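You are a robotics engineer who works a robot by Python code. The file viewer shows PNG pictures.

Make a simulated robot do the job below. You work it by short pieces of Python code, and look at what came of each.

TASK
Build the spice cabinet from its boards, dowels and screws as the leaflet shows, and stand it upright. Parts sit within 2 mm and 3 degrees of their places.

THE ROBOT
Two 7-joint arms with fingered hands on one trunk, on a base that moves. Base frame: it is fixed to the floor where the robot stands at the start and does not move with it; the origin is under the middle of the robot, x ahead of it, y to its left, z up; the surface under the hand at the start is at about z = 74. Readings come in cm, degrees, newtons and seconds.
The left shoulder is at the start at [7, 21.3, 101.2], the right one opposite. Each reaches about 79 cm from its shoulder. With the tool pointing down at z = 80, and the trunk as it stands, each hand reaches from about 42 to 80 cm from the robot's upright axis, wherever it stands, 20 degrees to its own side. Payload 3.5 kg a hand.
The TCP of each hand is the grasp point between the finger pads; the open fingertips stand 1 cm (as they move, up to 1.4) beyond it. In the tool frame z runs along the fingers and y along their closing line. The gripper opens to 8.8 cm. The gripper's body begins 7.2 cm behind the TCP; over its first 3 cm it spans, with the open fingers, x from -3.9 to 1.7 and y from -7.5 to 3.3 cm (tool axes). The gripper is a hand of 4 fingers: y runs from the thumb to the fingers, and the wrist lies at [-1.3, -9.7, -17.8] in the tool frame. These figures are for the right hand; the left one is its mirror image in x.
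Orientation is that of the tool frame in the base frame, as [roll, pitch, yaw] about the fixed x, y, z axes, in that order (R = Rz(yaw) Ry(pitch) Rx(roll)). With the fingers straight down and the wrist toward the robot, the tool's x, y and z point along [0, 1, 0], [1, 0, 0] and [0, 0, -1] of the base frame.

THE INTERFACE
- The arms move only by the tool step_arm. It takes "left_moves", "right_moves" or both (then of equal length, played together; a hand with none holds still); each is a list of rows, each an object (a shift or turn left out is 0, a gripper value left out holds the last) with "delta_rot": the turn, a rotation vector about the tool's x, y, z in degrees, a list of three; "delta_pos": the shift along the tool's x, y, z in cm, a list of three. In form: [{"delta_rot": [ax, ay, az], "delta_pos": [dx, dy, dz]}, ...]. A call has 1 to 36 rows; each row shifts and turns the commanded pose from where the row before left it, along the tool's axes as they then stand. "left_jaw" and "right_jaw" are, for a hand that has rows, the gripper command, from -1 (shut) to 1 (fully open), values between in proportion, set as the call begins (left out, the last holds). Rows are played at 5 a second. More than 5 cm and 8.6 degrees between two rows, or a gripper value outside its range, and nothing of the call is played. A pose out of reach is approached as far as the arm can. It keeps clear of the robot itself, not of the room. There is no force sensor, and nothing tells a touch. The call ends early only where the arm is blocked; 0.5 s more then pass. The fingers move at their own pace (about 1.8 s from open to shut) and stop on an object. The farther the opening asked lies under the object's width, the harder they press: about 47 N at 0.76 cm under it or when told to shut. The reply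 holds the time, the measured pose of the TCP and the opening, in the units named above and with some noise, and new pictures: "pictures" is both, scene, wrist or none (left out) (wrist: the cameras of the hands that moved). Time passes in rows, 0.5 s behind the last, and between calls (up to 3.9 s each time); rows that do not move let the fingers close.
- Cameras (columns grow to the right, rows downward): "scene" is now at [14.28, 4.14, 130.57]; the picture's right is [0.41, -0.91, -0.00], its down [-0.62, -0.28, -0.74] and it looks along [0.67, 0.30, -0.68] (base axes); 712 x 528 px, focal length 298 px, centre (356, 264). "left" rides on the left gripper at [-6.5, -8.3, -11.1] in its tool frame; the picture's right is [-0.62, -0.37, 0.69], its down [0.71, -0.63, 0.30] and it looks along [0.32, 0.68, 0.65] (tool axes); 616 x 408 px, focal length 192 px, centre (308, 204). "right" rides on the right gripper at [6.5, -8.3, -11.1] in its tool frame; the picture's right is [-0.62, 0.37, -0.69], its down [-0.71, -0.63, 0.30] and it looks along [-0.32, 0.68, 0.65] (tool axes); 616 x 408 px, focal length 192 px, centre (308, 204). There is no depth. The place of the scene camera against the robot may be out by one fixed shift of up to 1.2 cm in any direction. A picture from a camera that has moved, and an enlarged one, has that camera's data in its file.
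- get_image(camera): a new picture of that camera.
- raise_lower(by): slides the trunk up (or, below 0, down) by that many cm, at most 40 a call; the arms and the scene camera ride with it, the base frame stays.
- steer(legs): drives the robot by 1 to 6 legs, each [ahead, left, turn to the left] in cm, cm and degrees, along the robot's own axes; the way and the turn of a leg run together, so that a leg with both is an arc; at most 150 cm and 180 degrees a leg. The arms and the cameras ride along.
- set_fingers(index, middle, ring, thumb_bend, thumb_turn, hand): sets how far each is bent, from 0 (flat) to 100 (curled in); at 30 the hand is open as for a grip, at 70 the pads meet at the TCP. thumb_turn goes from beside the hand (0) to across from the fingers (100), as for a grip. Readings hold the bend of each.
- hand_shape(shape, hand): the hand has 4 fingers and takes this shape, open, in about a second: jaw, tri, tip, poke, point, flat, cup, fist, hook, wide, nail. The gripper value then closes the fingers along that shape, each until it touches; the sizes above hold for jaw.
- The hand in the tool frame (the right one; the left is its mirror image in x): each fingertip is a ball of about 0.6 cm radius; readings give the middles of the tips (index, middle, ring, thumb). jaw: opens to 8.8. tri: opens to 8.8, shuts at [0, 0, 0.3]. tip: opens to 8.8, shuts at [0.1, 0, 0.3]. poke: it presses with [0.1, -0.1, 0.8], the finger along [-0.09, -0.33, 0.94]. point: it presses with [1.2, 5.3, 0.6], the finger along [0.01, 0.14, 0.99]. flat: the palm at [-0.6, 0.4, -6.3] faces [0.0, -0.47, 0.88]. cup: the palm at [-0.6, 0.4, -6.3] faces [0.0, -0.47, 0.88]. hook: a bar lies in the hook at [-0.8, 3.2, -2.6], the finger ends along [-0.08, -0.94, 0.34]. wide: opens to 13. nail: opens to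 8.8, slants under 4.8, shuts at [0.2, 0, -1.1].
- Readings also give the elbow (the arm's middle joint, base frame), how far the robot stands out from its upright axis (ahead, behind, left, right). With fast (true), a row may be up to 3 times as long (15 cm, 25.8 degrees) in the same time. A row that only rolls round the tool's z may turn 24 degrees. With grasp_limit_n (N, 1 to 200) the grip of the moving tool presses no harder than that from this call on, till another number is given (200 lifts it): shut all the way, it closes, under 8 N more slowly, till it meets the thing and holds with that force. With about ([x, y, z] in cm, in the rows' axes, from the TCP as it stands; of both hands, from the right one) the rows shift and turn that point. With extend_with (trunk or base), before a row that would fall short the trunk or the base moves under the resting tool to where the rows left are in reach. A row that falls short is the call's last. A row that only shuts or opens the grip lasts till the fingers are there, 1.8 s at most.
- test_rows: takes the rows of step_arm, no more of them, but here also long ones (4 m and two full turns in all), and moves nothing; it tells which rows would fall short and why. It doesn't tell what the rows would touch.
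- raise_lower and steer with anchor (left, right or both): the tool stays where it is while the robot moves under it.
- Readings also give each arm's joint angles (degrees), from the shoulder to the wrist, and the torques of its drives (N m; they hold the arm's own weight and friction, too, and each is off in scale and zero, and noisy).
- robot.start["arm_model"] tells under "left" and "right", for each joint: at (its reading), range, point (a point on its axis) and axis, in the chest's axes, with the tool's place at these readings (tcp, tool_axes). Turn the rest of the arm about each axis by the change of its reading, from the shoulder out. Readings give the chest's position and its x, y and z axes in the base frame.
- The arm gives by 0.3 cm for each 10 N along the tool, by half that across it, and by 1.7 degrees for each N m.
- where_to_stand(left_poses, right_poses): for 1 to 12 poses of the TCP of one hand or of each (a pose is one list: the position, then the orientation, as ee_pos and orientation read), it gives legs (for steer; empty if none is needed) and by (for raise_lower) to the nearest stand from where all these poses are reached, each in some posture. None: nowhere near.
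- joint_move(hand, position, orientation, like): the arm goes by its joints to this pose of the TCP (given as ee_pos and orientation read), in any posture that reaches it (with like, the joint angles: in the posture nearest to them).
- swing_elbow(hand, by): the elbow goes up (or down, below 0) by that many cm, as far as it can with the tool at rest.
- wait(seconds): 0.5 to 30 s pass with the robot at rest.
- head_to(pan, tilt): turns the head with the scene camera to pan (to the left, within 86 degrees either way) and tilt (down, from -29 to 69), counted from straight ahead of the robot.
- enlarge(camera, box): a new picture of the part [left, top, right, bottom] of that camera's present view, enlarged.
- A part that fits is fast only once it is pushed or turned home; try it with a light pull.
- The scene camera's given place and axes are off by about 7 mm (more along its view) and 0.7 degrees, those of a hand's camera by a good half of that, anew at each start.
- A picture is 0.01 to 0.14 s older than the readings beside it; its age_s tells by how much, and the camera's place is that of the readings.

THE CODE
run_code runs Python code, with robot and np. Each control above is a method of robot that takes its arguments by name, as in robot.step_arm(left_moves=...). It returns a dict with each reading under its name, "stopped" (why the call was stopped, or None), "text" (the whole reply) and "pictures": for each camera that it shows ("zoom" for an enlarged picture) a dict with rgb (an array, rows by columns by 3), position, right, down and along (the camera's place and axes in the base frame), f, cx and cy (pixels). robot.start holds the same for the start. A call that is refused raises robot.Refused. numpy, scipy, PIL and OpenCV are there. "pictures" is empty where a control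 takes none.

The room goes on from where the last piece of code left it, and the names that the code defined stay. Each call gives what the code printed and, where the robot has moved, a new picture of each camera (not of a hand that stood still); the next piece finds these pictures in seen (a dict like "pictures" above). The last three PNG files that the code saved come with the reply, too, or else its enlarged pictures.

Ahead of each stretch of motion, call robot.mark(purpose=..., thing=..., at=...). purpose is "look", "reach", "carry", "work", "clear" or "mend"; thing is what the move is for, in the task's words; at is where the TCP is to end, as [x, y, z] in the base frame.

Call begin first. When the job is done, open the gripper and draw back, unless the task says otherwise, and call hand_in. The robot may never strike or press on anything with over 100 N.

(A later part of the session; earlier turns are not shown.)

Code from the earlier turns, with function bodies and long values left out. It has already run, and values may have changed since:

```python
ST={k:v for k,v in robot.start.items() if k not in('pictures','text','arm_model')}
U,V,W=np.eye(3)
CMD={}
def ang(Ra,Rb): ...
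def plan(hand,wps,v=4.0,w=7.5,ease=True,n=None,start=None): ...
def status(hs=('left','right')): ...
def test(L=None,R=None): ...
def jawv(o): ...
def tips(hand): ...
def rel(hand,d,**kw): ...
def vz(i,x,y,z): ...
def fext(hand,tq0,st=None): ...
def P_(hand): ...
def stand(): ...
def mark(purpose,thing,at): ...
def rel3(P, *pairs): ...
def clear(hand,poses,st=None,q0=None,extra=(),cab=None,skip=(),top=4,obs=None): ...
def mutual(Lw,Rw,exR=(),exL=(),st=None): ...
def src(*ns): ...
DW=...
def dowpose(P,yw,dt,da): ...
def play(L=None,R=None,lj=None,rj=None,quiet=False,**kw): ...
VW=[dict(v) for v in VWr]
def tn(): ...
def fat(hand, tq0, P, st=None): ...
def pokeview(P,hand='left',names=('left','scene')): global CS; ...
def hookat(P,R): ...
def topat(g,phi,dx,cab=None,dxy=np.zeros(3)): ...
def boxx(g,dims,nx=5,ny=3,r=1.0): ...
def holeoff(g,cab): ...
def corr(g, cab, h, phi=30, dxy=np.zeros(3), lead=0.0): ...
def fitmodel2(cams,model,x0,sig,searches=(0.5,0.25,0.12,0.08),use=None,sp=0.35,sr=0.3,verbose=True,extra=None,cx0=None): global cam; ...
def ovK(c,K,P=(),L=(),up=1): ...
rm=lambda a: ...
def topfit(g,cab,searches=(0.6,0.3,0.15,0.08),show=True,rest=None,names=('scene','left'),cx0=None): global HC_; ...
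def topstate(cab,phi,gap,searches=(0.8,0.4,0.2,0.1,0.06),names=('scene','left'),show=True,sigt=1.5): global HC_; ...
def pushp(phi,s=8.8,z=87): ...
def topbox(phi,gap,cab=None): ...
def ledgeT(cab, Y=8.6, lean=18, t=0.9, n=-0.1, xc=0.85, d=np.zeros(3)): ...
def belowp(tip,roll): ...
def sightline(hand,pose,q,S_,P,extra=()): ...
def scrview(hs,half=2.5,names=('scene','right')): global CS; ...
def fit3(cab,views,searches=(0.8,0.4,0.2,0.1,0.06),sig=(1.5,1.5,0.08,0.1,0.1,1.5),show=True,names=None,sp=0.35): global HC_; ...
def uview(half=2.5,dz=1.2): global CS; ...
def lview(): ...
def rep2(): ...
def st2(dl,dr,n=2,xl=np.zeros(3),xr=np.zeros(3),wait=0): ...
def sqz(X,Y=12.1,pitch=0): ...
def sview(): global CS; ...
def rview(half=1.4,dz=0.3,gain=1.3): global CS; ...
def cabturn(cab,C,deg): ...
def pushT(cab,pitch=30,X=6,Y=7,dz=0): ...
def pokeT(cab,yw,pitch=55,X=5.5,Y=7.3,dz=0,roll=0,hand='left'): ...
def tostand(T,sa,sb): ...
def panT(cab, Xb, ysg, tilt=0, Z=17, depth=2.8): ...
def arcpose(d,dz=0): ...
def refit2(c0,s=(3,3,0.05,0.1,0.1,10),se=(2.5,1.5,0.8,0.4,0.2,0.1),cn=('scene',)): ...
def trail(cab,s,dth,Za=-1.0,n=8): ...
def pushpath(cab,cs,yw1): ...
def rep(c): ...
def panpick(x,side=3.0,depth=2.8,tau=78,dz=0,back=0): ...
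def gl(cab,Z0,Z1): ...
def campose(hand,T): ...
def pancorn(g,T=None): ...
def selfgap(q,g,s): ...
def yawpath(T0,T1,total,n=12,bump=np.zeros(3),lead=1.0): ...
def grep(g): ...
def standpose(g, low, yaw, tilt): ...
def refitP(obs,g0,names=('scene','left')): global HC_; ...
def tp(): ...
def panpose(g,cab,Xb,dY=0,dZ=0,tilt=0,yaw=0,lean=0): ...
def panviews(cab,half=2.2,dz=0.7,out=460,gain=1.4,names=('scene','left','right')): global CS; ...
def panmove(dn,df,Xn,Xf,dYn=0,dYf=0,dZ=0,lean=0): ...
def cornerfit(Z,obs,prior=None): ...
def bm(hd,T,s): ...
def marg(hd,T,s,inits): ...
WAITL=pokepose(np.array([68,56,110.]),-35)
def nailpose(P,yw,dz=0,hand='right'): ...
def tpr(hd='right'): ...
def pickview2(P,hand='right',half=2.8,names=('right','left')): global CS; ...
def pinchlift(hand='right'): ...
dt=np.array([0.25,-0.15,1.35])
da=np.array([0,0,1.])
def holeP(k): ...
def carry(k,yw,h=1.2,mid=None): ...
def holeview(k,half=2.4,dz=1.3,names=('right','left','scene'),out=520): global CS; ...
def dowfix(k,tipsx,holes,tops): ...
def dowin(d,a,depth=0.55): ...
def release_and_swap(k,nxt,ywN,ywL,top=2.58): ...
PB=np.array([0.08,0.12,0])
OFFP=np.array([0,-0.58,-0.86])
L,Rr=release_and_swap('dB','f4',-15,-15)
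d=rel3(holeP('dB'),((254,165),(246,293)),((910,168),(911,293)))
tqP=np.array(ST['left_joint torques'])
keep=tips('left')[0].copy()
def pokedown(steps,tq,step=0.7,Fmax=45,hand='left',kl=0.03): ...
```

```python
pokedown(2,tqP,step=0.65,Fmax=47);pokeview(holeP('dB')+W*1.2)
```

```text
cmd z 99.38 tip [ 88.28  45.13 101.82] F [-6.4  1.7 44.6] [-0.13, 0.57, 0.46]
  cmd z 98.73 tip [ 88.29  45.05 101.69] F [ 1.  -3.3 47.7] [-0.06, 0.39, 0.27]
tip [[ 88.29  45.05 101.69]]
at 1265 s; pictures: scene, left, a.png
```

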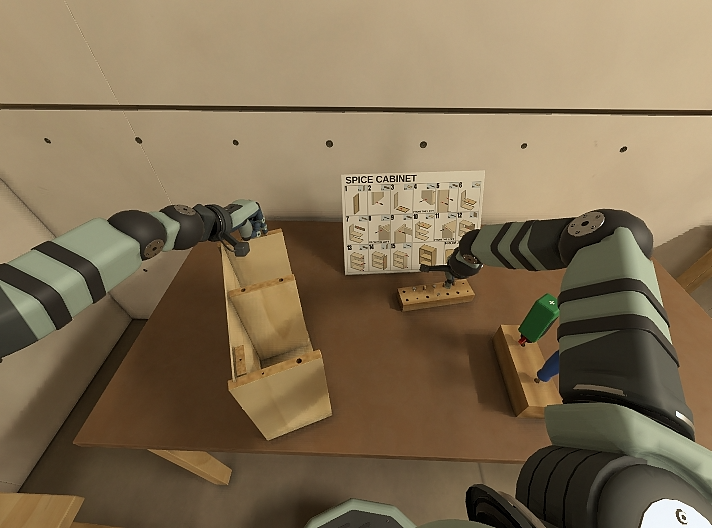

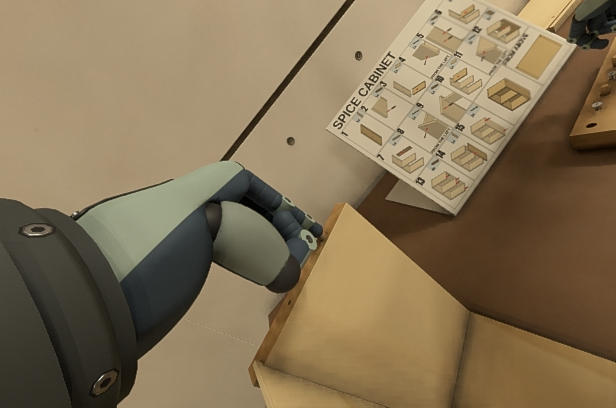

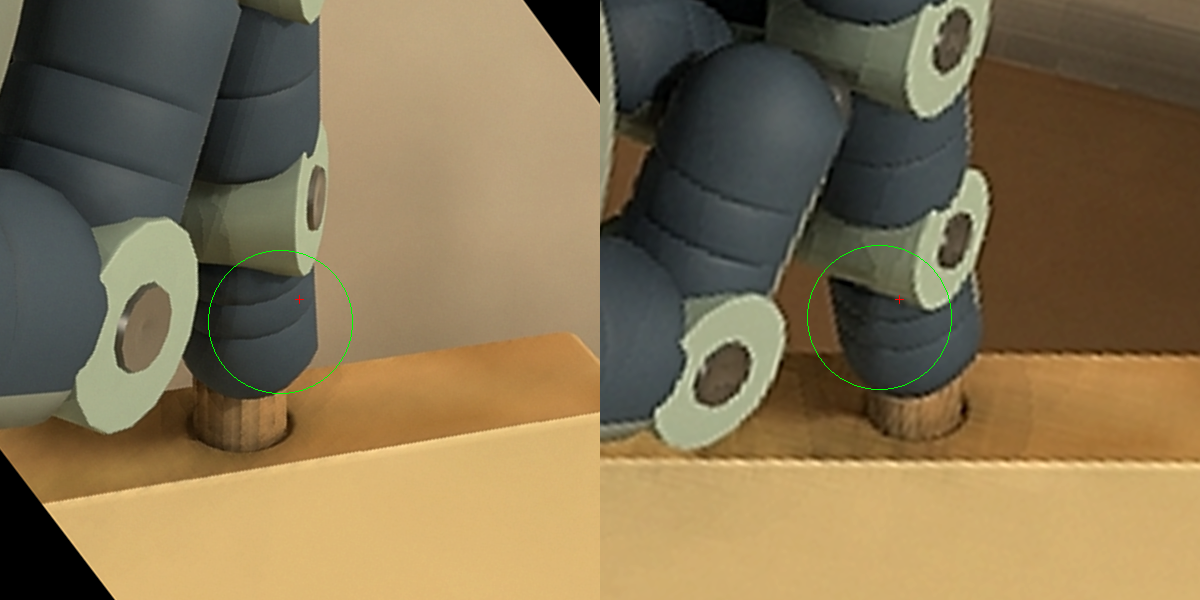

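```python
p,R=CMD['left'];play(L=plan('left',[(np.array([87.7,45.5,103.2]),R),(np.array([87.0,45.9,106.5]),R)],v=2.2),quiet=True);status(('left',))
holeview('dB',half=1.6,dz=0.5,names=('left','scene'),out=600)
```

```text
left at [ 87.66  45.53 105.7 ] dev [ 0.66 -0.37 -0.8 ] rot [0.5 0.4 0.3] open 0.0 q [110, 14, 71, 65, 29, -9, -63]
at 1268 s; pictures: scene, right, left, a.png
```

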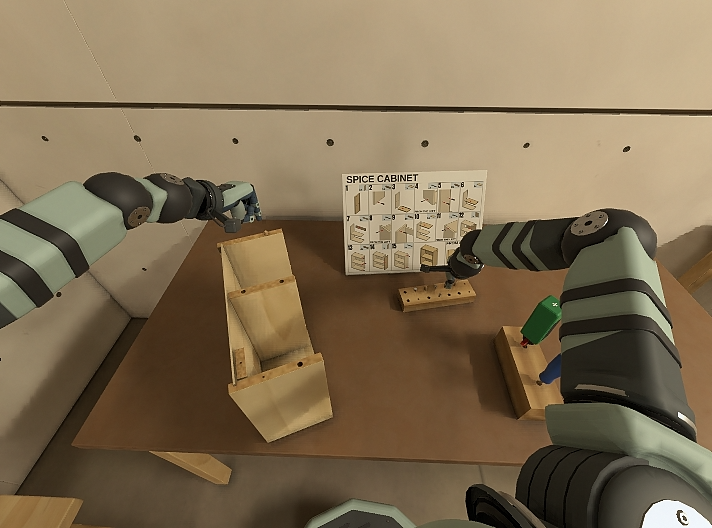

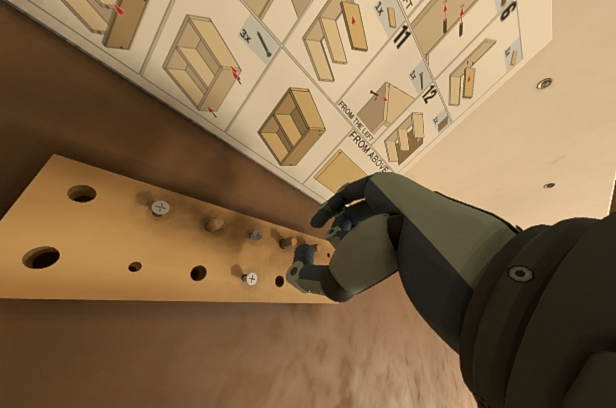

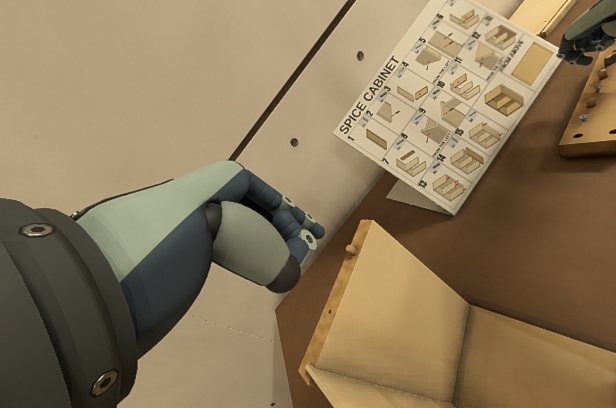

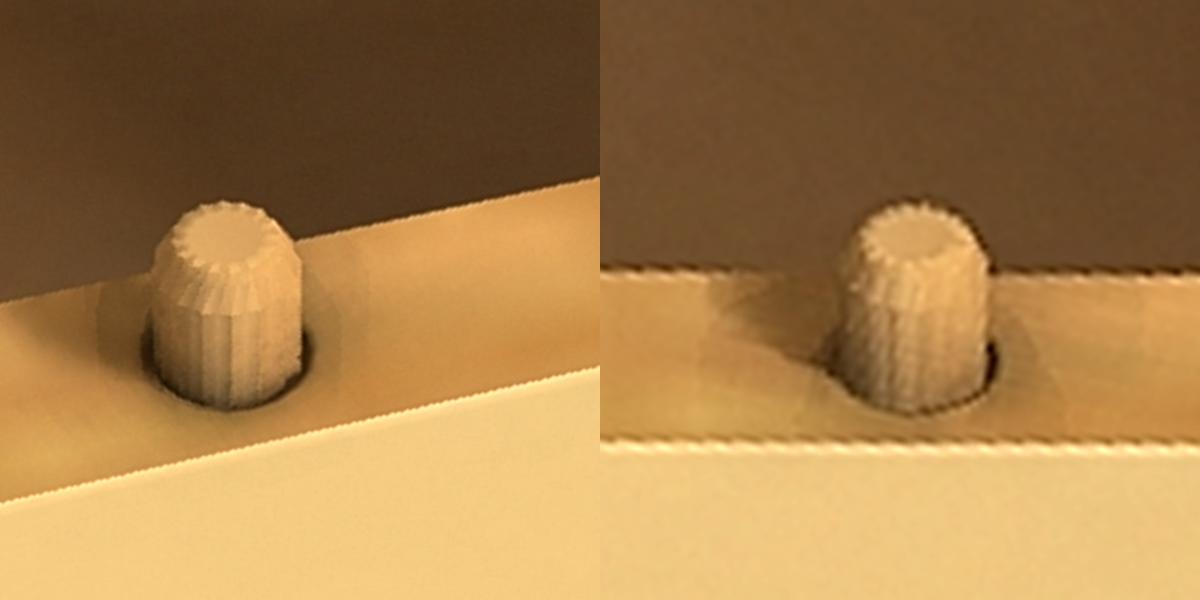

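```python
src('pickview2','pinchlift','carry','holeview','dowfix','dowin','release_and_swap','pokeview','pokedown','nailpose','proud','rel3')
print(DW, PB, OFFP)
status()
```

```text
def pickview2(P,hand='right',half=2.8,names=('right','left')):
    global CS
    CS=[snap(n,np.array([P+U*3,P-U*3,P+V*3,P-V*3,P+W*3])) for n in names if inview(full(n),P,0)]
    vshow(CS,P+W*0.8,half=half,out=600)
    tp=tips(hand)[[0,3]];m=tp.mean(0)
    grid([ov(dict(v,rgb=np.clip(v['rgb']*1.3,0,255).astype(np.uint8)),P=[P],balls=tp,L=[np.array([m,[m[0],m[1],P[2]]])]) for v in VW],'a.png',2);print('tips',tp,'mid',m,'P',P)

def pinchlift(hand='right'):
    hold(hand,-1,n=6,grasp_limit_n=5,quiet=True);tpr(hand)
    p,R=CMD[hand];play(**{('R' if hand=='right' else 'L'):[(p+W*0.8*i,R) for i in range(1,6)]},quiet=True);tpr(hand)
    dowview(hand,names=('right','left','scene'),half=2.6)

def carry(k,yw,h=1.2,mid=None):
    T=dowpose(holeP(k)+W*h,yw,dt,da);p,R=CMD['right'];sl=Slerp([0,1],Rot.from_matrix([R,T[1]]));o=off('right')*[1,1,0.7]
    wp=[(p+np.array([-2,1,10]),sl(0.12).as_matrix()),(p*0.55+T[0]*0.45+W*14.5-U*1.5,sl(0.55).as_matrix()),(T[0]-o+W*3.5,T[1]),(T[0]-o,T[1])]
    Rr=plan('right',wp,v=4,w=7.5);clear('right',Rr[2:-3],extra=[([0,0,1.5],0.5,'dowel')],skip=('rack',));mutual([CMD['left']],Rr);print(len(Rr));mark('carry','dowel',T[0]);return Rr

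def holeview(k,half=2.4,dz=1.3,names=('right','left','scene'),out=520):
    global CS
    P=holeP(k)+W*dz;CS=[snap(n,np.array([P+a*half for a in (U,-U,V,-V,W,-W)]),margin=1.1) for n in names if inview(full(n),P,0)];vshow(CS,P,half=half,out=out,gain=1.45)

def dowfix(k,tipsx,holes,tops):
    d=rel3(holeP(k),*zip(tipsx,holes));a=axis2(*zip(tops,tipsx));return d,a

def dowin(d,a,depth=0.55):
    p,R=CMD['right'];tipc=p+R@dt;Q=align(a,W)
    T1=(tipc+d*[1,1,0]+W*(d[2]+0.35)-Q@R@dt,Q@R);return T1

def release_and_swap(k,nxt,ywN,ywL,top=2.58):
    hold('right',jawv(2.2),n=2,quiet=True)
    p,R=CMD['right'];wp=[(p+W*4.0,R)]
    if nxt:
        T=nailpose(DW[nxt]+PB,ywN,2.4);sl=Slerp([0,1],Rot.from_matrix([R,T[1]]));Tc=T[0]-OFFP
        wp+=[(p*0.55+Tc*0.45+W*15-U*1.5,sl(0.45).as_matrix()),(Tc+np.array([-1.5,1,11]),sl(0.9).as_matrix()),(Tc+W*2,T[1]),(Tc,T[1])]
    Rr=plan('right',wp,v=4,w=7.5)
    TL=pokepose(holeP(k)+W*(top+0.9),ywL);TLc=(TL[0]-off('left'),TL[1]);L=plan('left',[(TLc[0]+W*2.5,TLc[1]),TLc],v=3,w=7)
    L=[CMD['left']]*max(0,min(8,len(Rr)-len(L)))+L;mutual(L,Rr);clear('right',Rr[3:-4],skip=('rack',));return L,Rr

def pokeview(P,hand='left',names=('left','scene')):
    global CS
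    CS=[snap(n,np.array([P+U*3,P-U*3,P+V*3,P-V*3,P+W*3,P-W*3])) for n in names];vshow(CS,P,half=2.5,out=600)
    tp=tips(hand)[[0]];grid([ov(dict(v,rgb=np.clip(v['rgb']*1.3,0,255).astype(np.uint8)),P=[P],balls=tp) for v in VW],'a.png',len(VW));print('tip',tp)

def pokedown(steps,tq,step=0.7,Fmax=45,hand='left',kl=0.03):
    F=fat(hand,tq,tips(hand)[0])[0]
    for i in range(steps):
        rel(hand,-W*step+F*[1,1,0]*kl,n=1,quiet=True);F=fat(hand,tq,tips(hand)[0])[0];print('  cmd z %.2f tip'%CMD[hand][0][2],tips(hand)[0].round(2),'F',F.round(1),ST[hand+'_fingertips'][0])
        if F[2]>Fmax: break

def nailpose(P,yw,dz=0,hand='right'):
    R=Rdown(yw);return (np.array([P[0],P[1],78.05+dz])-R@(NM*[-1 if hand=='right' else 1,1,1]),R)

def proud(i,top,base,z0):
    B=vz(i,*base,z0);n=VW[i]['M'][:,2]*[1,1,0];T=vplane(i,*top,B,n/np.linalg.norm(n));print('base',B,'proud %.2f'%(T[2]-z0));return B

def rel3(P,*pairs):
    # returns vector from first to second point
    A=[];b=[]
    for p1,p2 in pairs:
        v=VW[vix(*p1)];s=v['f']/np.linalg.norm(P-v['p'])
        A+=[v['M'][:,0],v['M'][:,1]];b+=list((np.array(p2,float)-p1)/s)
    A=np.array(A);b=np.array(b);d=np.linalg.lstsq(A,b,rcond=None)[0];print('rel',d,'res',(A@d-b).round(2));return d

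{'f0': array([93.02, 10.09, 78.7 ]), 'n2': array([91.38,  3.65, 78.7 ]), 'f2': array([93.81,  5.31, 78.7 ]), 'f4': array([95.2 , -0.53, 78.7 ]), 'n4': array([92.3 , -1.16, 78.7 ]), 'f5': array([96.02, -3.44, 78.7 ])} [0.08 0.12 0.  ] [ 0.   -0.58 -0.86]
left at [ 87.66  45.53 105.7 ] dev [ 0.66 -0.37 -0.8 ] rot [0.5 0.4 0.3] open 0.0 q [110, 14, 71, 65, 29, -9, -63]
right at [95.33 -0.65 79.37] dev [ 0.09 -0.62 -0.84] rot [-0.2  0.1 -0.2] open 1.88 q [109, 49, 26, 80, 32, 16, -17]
at 1268 s; pictures: none, as the robot has not moved
```

```python
pickview2(DW['f4'])
print(WAITL)
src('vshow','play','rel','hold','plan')
```

```text
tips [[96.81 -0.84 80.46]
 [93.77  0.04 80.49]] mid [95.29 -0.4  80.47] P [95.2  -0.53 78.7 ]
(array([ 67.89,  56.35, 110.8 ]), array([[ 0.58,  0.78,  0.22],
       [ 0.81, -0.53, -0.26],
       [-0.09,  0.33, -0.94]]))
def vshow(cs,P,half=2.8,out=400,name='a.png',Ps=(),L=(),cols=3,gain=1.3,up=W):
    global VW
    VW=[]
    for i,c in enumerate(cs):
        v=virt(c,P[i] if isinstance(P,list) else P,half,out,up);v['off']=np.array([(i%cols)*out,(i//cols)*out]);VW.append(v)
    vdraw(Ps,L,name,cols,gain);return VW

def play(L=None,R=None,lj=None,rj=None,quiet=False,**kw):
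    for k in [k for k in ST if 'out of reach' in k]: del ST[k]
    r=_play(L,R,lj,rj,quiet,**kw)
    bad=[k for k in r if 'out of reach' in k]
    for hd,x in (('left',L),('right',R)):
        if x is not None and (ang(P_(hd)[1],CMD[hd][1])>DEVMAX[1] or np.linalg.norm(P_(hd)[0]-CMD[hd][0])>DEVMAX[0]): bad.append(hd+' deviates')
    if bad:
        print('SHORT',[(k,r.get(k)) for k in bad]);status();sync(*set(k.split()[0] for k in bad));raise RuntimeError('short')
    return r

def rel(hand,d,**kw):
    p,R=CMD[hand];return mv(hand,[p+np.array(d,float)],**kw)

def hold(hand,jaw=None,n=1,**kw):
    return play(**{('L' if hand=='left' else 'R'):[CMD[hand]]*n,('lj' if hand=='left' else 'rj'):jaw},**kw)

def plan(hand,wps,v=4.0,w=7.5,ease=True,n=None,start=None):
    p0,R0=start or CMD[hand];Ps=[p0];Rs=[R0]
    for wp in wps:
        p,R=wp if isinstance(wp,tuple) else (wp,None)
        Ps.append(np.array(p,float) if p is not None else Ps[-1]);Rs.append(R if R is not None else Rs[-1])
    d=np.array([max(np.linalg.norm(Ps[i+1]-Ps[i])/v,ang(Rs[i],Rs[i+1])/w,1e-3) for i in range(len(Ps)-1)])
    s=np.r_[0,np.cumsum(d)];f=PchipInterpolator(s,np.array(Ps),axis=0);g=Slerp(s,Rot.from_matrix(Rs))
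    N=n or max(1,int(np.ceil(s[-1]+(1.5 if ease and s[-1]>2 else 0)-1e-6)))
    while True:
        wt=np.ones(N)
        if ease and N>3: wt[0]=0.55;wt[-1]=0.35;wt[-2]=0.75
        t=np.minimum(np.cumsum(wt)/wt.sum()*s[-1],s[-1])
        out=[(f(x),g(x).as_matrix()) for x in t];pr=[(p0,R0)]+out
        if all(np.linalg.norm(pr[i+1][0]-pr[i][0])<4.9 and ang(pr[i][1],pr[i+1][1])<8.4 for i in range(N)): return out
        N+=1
at 1268 s; pictures: a.png
```

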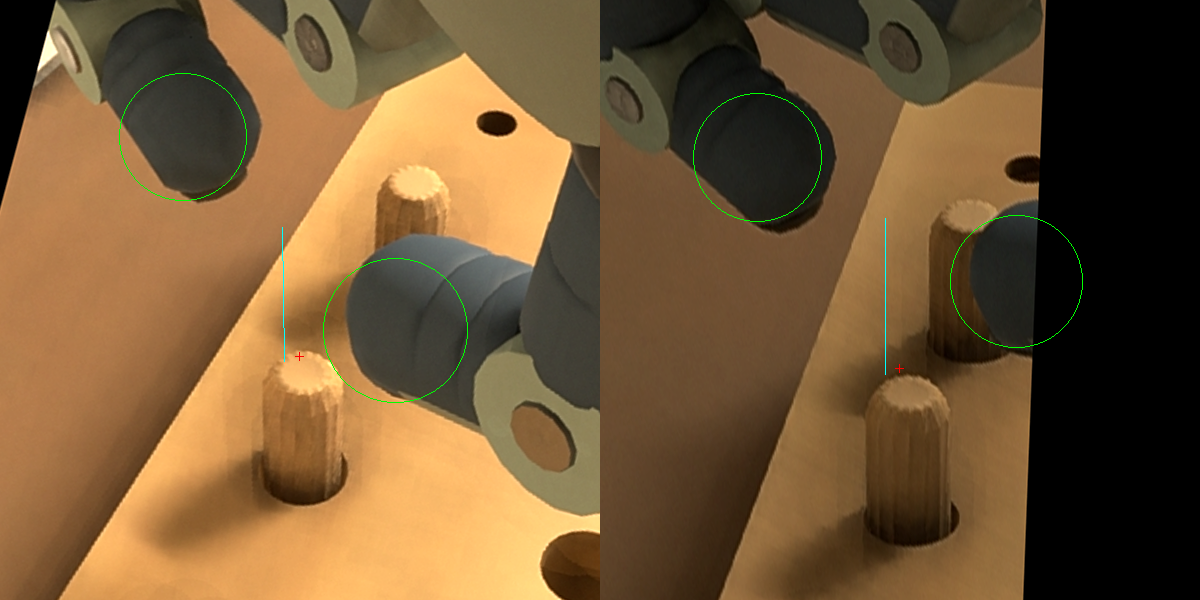

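```python
print(vz(0,305,373,78.7),vz(1,912,395,78.7));print(vz(0,304,478,77.25),vz(1,912,520,77.25))
print([v['p'] for v in VW])
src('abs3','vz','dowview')
```

```text
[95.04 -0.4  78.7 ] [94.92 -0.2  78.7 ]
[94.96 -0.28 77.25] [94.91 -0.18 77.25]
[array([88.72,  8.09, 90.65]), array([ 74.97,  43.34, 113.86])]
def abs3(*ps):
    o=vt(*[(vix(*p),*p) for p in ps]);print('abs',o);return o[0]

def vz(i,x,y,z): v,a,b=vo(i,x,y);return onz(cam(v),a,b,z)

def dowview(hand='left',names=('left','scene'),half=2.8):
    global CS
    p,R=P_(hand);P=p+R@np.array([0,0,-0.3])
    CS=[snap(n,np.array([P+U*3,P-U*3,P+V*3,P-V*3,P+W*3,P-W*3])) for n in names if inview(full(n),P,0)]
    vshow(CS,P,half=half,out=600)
at 1268 s; pictures: none, as the robot has not moved
```

```python
mark('reach','dowel',[95.1,-0.6,77.0])
p,R=CMD['right'];d=np.array([-0.15,0.06,0])
play(R=[(p+d-W*1.3,R),(p+d-W*2.35,R)],quiet=True);tpr('right')
pinchlift()
```

```text
1268.4 1.88 [[0.2, 1.48, -1.09], [-0.64, -0.41, -3.88], [-2.1, -0.59, -4.63], [0.25, -1.68, -1.12]] [71.0, 93.0, 95.0, 50.0, 100.0]
1270.7 0.4 [[0.28, 0.63, -0.96], [-0.68, -0.19, -4.79], [-2.13, -0.51, -5.28], [0.23, -1.0, -1.22]] [75.0, 100.0, 100.0, 50.0, 100.0]
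1272.1 0.38 [[0.28, 0.63, -0.96], [-0.68, -0.19, -4.79], [-2.03, -0.47, -5.38], [0.23, -1.0, -1.22]] [75.0, 100.0, 100.0, 50.0, 100.0]
at 1272 s; pictures: scene, right, a.png
```

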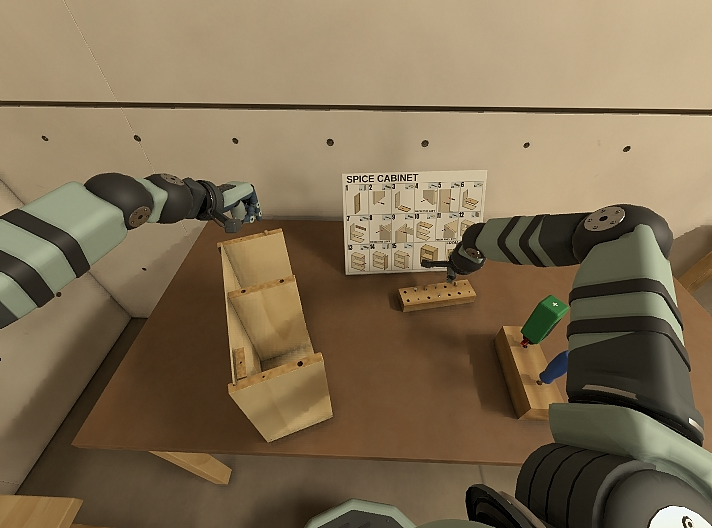

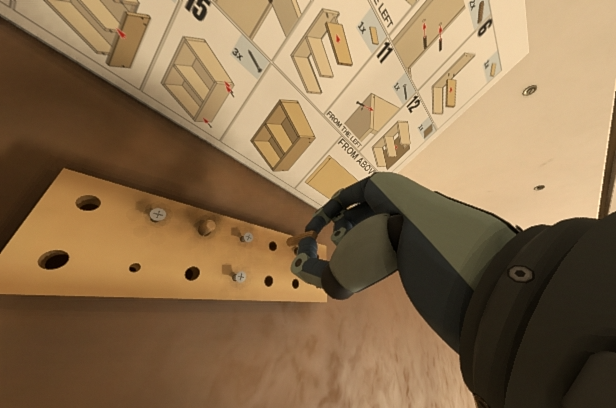

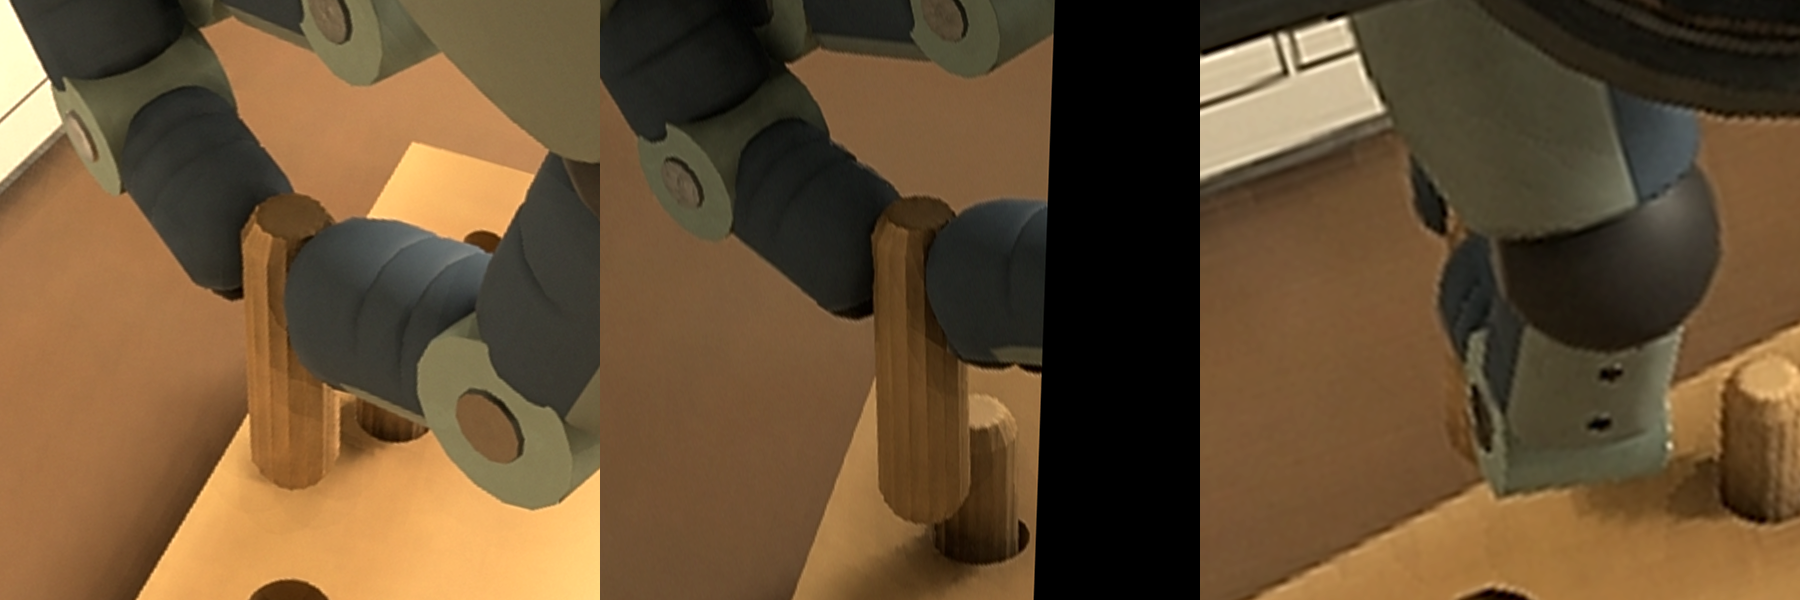

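```python
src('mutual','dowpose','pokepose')
print(da,dt)
Rr=carry('d2',45)
p,R=CMD['left']
L=plan('left',[(p+W*2.5+np.array([-3,2,0]),R),WAITL],v=4,w=7.5);mutual(L,Rr);clear('left',L);print(len(L))
test(L=L+[L[-1]]*(len(Rr)-len(L)),R=Rr) if False else None
for yw in (35,45,55): print(yw,marg('right',dowpose(holeP('d2')+W*1.2,yw,dt,da),stand(),None) if False else '')
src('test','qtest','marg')
```

```text
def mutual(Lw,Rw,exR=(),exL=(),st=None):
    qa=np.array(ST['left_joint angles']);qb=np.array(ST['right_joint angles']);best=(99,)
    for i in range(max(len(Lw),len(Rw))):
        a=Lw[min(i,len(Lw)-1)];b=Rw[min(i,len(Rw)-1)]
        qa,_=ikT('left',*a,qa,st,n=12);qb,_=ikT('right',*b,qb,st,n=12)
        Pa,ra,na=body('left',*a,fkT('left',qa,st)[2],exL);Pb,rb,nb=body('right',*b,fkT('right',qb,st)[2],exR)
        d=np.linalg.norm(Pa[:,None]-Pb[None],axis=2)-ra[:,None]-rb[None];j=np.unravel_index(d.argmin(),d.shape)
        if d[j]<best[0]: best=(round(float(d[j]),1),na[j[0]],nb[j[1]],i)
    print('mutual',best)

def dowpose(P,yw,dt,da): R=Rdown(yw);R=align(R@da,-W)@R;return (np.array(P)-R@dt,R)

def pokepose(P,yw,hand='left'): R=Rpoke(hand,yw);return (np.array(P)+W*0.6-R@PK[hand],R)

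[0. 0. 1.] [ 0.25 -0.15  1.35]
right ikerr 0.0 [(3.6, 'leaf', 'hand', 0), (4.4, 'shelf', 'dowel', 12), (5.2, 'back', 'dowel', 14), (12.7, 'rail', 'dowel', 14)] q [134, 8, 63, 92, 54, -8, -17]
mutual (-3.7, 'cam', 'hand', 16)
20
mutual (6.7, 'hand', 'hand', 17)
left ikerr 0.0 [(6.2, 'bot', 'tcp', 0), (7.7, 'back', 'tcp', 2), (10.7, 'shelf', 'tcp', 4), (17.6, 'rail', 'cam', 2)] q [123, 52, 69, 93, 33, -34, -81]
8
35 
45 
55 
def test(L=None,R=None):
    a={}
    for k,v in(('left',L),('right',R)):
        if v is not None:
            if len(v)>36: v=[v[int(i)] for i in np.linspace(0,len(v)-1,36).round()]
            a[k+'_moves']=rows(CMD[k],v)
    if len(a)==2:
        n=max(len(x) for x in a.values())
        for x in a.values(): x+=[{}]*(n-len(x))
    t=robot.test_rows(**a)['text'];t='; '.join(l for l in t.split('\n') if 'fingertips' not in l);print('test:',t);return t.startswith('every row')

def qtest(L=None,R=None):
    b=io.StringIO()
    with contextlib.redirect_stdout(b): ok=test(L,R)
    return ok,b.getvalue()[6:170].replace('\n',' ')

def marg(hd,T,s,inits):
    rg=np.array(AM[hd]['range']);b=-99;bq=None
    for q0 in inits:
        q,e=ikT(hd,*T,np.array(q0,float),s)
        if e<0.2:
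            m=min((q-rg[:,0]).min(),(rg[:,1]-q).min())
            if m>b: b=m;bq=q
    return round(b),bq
at 1272 s; pictures: none, as the robot has not moved
```

```python
Lp=L+[L[-1]]*(len(Rr)-len(L))
if test(Lp,Rr):
    play(L=Lp,R=Rr);robot.wait(seconds=0.6) if False else None
    holeview('d2',half=2.8,dz=1.8)
```

```text
test: every row is in reach
left at [ 68.5   55.89 110.18] dev [ 0.61 -0.46 -0.62] rot [0.4 0.5 0.2] open 0.0 q [123, 52, 69, 94, 33, -33, -80]
right at [ 72.7   44.94 102.78] dev [ 0.54 -0.5  -1.  ] rot [-0.3  0.1 -0.5] open 0.35 q [134, 6, 56, 95, 45, -5, -16]
at 1277 s; pictures: scene, right, left, a.png
```

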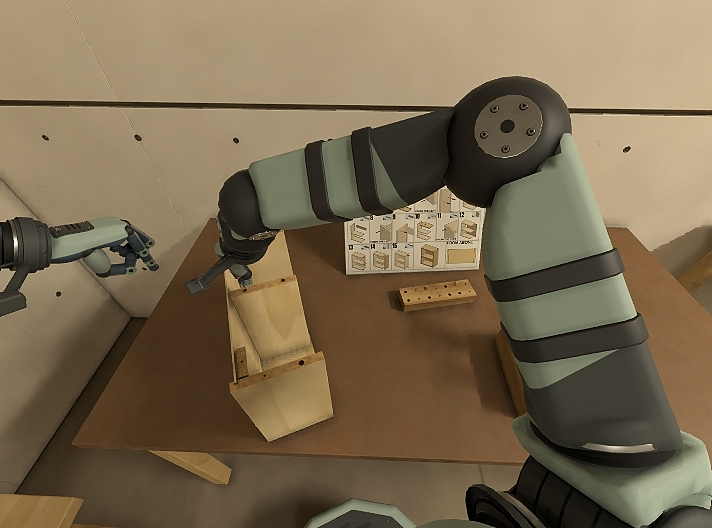

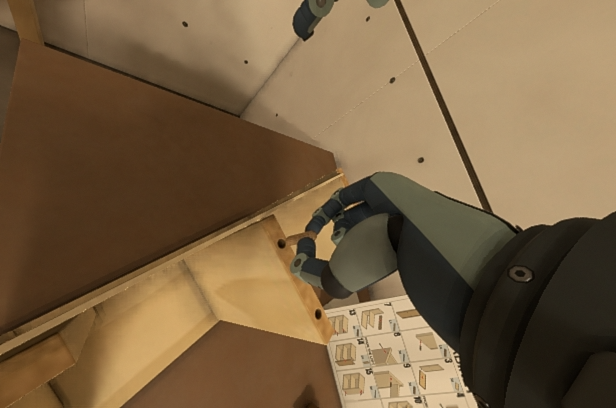

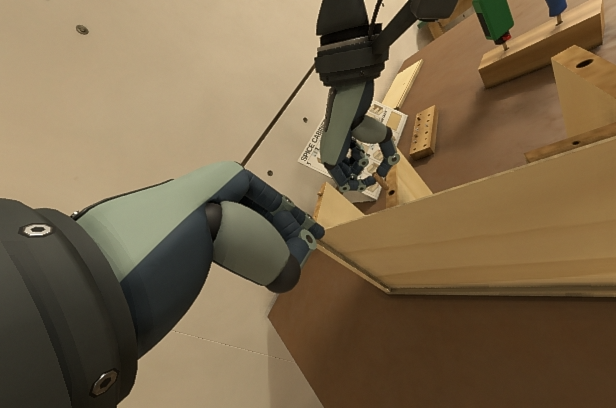

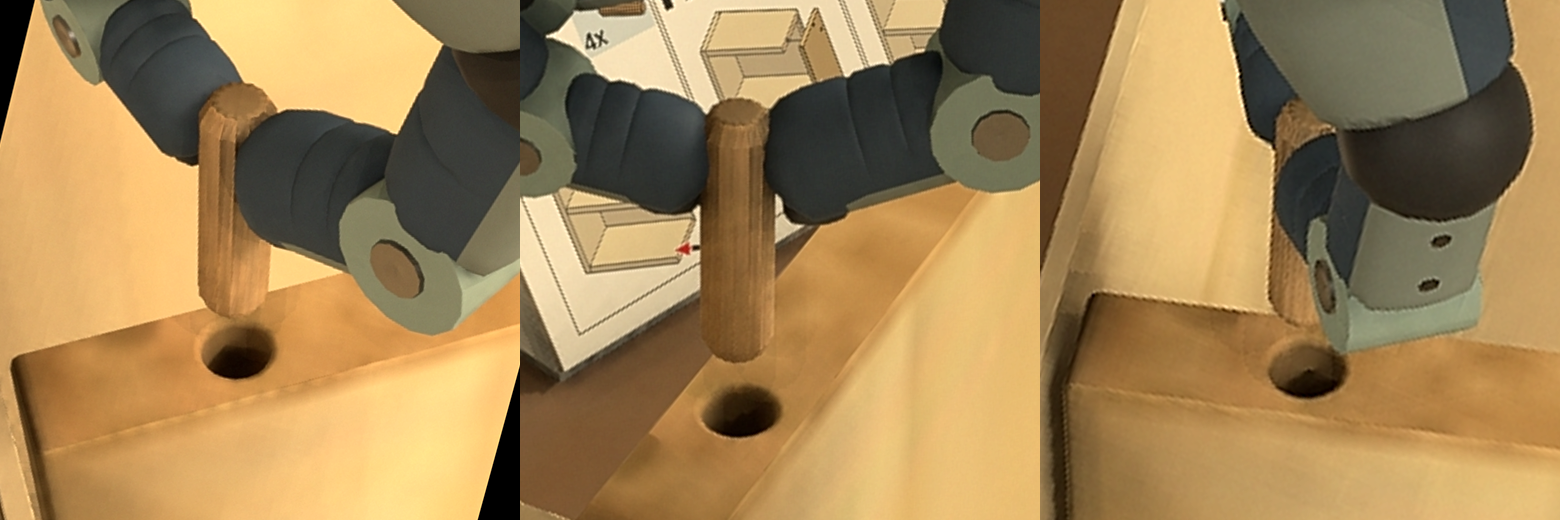

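```python
d,a=dowfix('d2',[(233,296),(738,346),(1303,305)],[(239,351),(741,411),(1309,370)],[(240,101),(738,113),(1308,116)])
print(a)
T1=dowin(d,a);print(T1[0]-CMD['right'][0],ang(T1[1],CMD['right'][1]))
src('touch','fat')
```

```text
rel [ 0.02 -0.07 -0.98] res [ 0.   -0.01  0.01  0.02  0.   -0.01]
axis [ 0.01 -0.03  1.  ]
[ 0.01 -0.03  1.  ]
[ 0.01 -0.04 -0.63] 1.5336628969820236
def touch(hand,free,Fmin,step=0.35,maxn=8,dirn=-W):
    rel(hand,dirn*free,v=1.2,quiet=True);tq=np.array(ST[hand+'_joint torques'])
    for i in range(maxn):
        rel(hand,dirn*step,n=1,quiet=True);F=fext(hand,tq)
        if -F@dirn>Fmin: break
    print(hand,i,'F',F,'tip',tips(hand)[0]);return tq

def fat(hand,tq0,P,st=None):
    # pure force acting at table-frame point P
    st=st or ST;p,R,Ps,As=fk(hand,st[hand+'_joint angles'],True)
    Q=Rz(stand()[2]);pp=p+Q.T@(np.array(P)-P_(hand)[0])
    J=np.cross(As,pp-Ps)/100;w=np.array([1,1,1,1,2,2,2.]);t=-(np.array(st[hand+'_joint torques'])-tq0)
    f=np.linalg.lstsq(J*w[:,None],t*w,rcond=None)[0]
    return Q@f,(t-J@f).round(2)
at 1277 s; pictures: none, as the robot has not moved
```

```python
mark('work','dowel',T1[0]-W*1.3)
play(R=[T1],quiet=True);tq=np.array(ST['right_joint torques'])
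p,R=T1
play(R=[(p-W*0.5,R),(p-W*0.95,R)],quiet=True);print(fext('right',tq),P_('right')[0],tips('right')[[0,3]].mean(0))
for i in range(3):
    F=fext('right',tq)
    if F[2]>5: break
    rel('right',-W*0.25,n=1,quiet=True);print(fext('right',tq),P_('right')[0])
holeview('d2',half=2.8,dz=1.3)
```

```text
[-0.22 -0.99  5.58] [ 72.67  44.91 101.25] [ 72.28  45.01 102.37]
at 1279 s; pictures: scene, right, a.png
```

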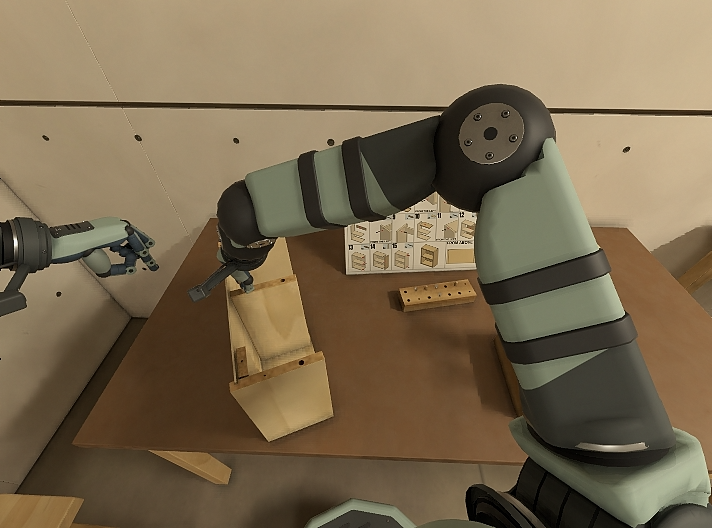

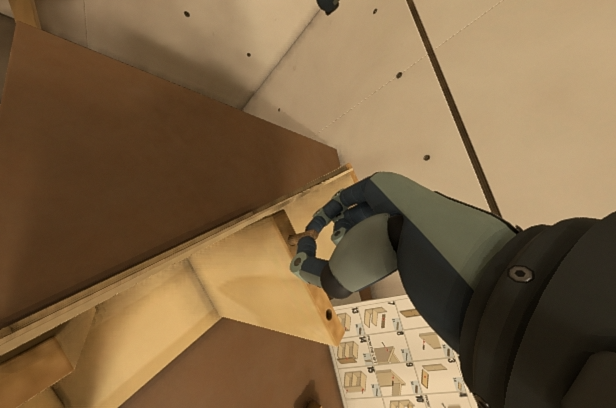

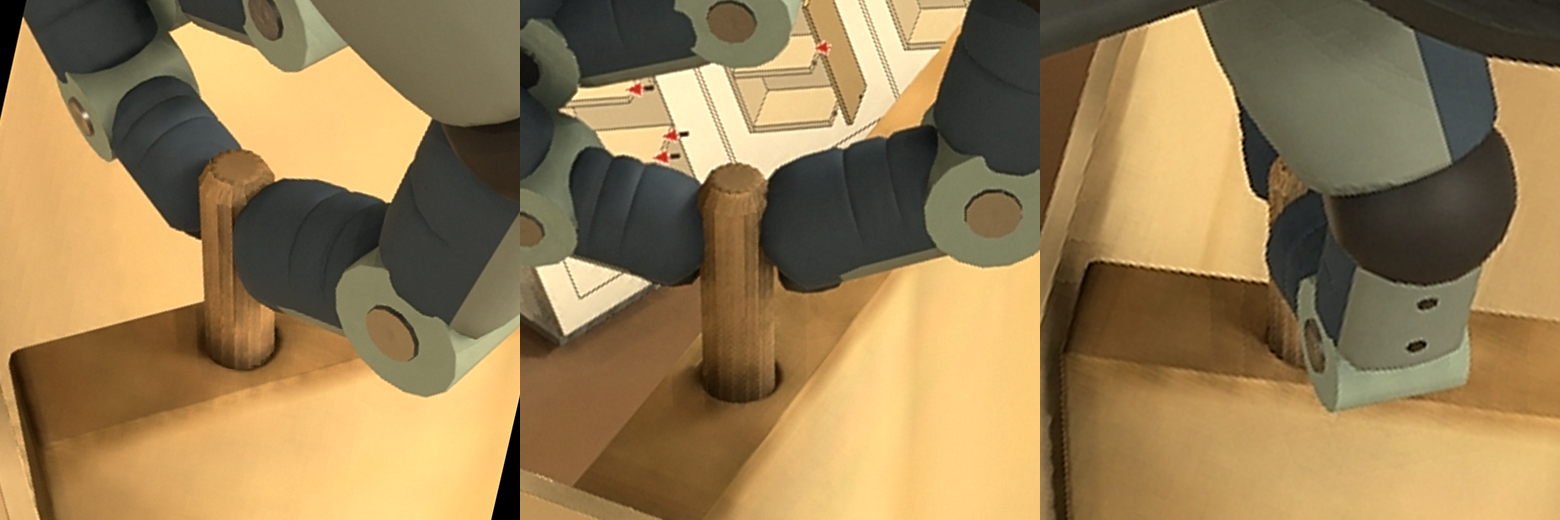

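```python
print(vz(0,241,342,100.67),vz(1,741,377,100.67))
DW['f5']=DW['f5']+np.array([-0.13,0.08,0])
mark('clear','dowel',P_('right')[0]+W*4)
L,Rr=release_and_swap('d2','f5',-15,-50)
print(len(L),len(Rr))
Lp=L+[L[-1]]*(len(Rr)-len(L));test(Lp,Rr)
```

```text
[ 71.9   45.06 100.67] [ 71.9   45.44 100.67]
mutual (7.1, 'hand', 'hand', 1)
right ikerr 0.0 [(2.6, 'leaf', 'hand', 13), (5.3, 'shelf', 'tcp', 0), (8.8, 'back', 'tcp', 0), (12.2, 'drv', 'palm2', 13)] q [127, 63, 38, 88, 51, 14, -36]
15 21
test: every row is in reach
at 1280 s; pictures: scene, right
```

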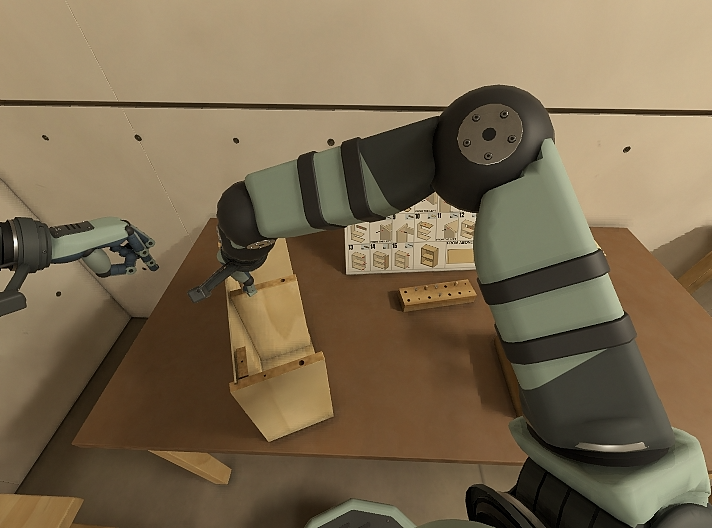

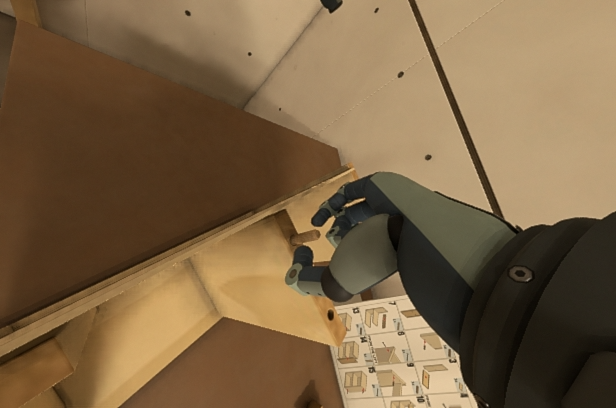

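```python
mark('reach','dowel',Rr[-1][0])
play(L=Lp,R=Rr,rj=jawv(1.9));pokeview(holeP('d2')+W*2.6)
```

```text
left at [ 71.92  45.23 104.96] dev [ 0.56 -0.44 -0.6 ] rot [0.5 0.4 0.5] open 0.0 q [113, 38, 70, 92, 24, -32, -84]
right at [95.91 -3.41 79.25] dev [-0.   -0.56 -0.96] rot [-0.1  0.2 -0.3] open 1.94 q [109, 52, 25, 77, 30, 14, -21]
tip [[ 71.91  45.02 104.72]]
at 1286 s; pictures: scene, right, left, a.png
```

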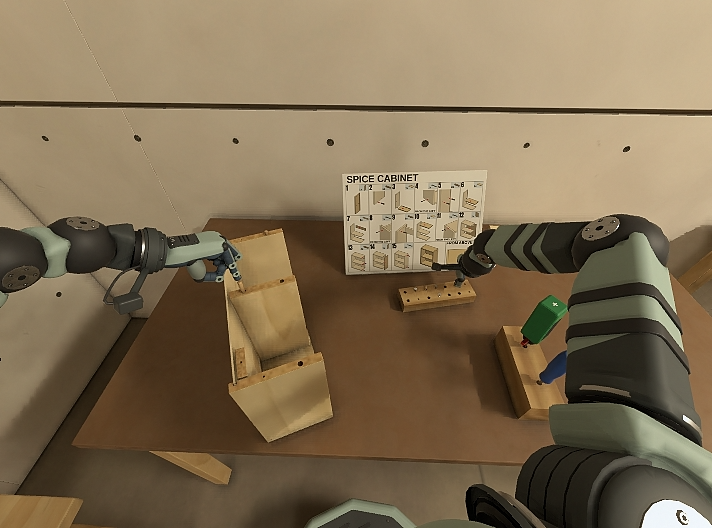

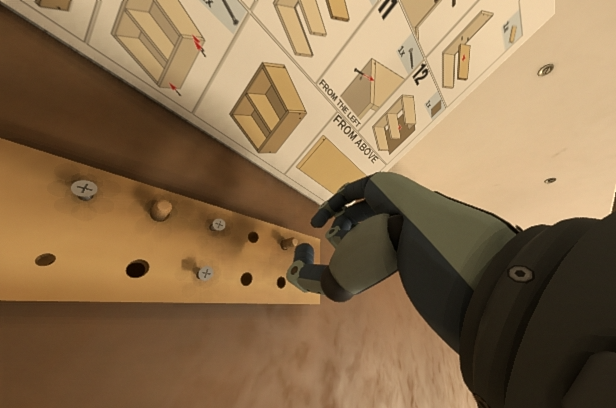

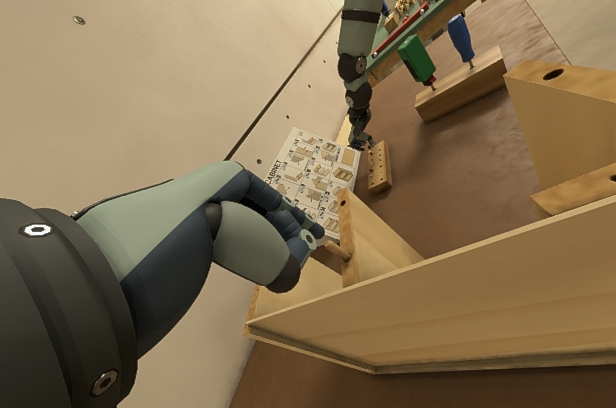

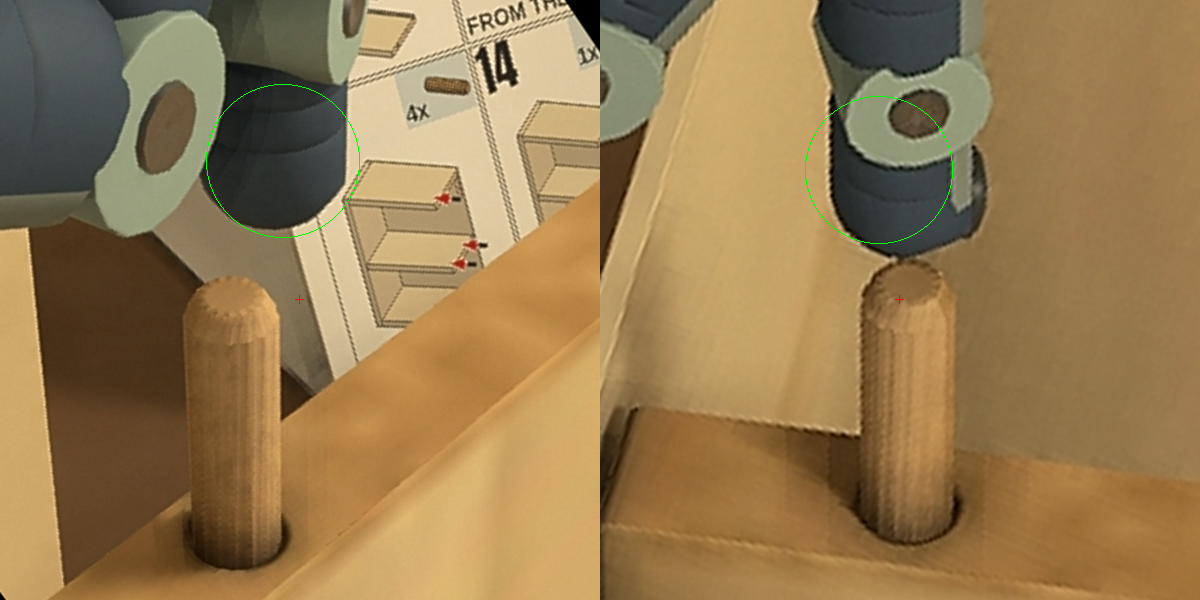

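```python
d=rel3(holeP('d2')+W*3.3,((275,160),(231,297)),((903,188),(910,285)))
mark('work','dowel',P_('left')[0]+d*[1,1,0]-W*2.4)
rel('left',d*[1,1,0]+W*(d[2]+0.6+0.25),n=1,quiet=True);tq=np.array(ST['left_joint torques']);print(tips('left')[0])
pokedown(6,tq,0.85,Fmax=37)
```

```text
rel [ 0.4   0.21 -1.59] res [-0.   -0.   -0.    0.01]
[ 72.41  45.27 103.79]
  cmd z 103.97 tip [ 72.32  45.31 103.38] F [ 0.2 -1.   5.5] [-0.12, 0.07, 0.29]
  cmd z 103.12 tip [ 72.31  45.08 102.89] F [ 0.2 -0.9 12.8] [-0.16, -0.03, 0.38]
  cmd z 102.27 tip [ 72.41  45.17 102.62] F [-0.9  0.5 20.6] [-0.16, 0.0, 0.22]
  cmd z 101.42 tip [ 72.33  45.15 102.35] F [ 0.3 -0.2 26.4] [-0.21, 0.05, 0.3]
  cmd z 100.57 tip [ 72.43  45.2  101.98] F [-2.   1.7 35.5] [-0.22, 0.11, 0.31]
  cmd z 99.72 tip [ 72.31  45.1  101.66] F [-0.9  0.6 41.9] [-0.22, 0.11, 0.31]
at 1290 s; pictures: scene, left
```

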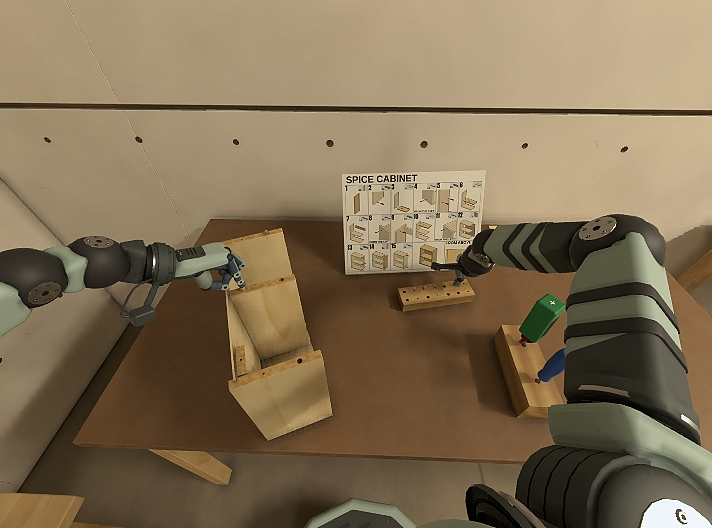

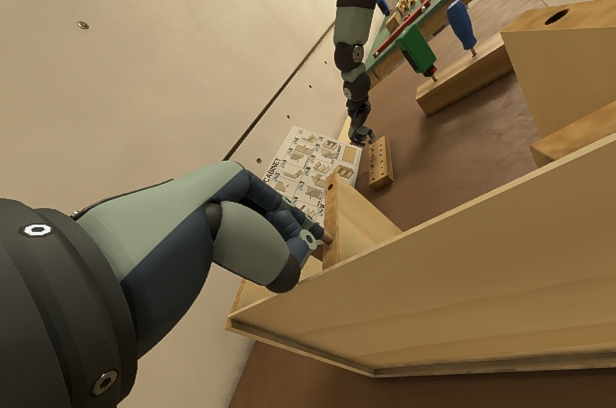

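```python
holeview('d2',half=1.6,dz=0.6,names=('left','scene'),out=600)
```

```text
at 1290 s; pictures: a.png
```

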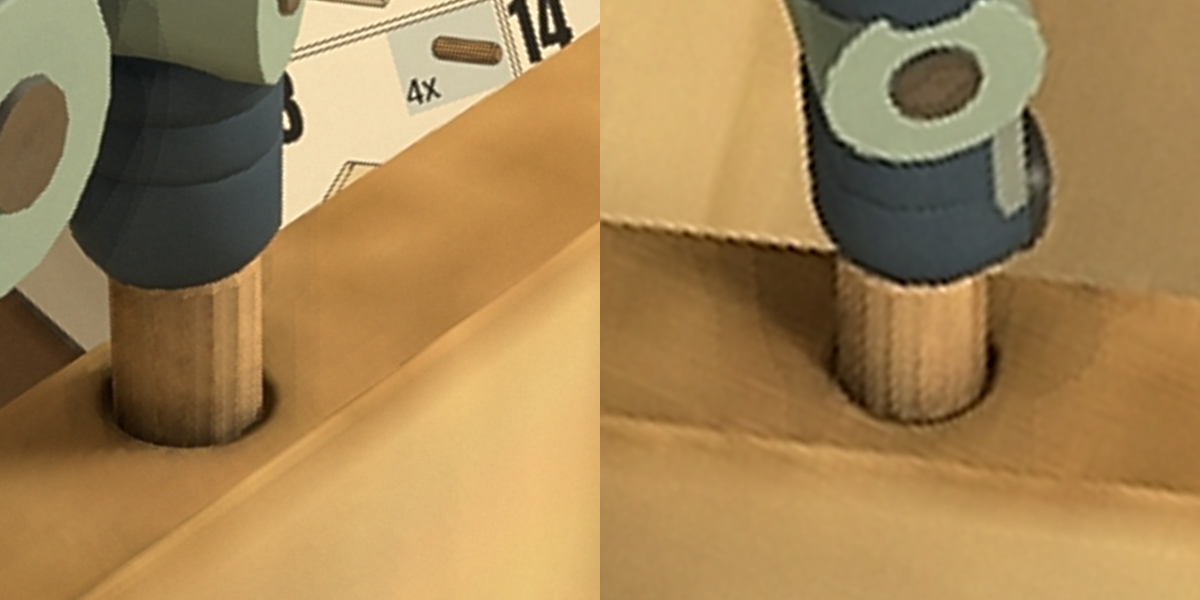

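```python
holeview('dB',half=1.6,dz=0.6,names=('left','scene'),out=600)
for v in VW: 
    dd=holeP('dB')-v['p'];print(np.degrees(np.arcsin(-dd[2]/np.linalg.norm(dd))),np.linalg.norm(dd))
```

```text
17.39683334224315 29.904177936620314
37.8681580697949 70.49357864985632
at 1290 s; pictures: a.png
```

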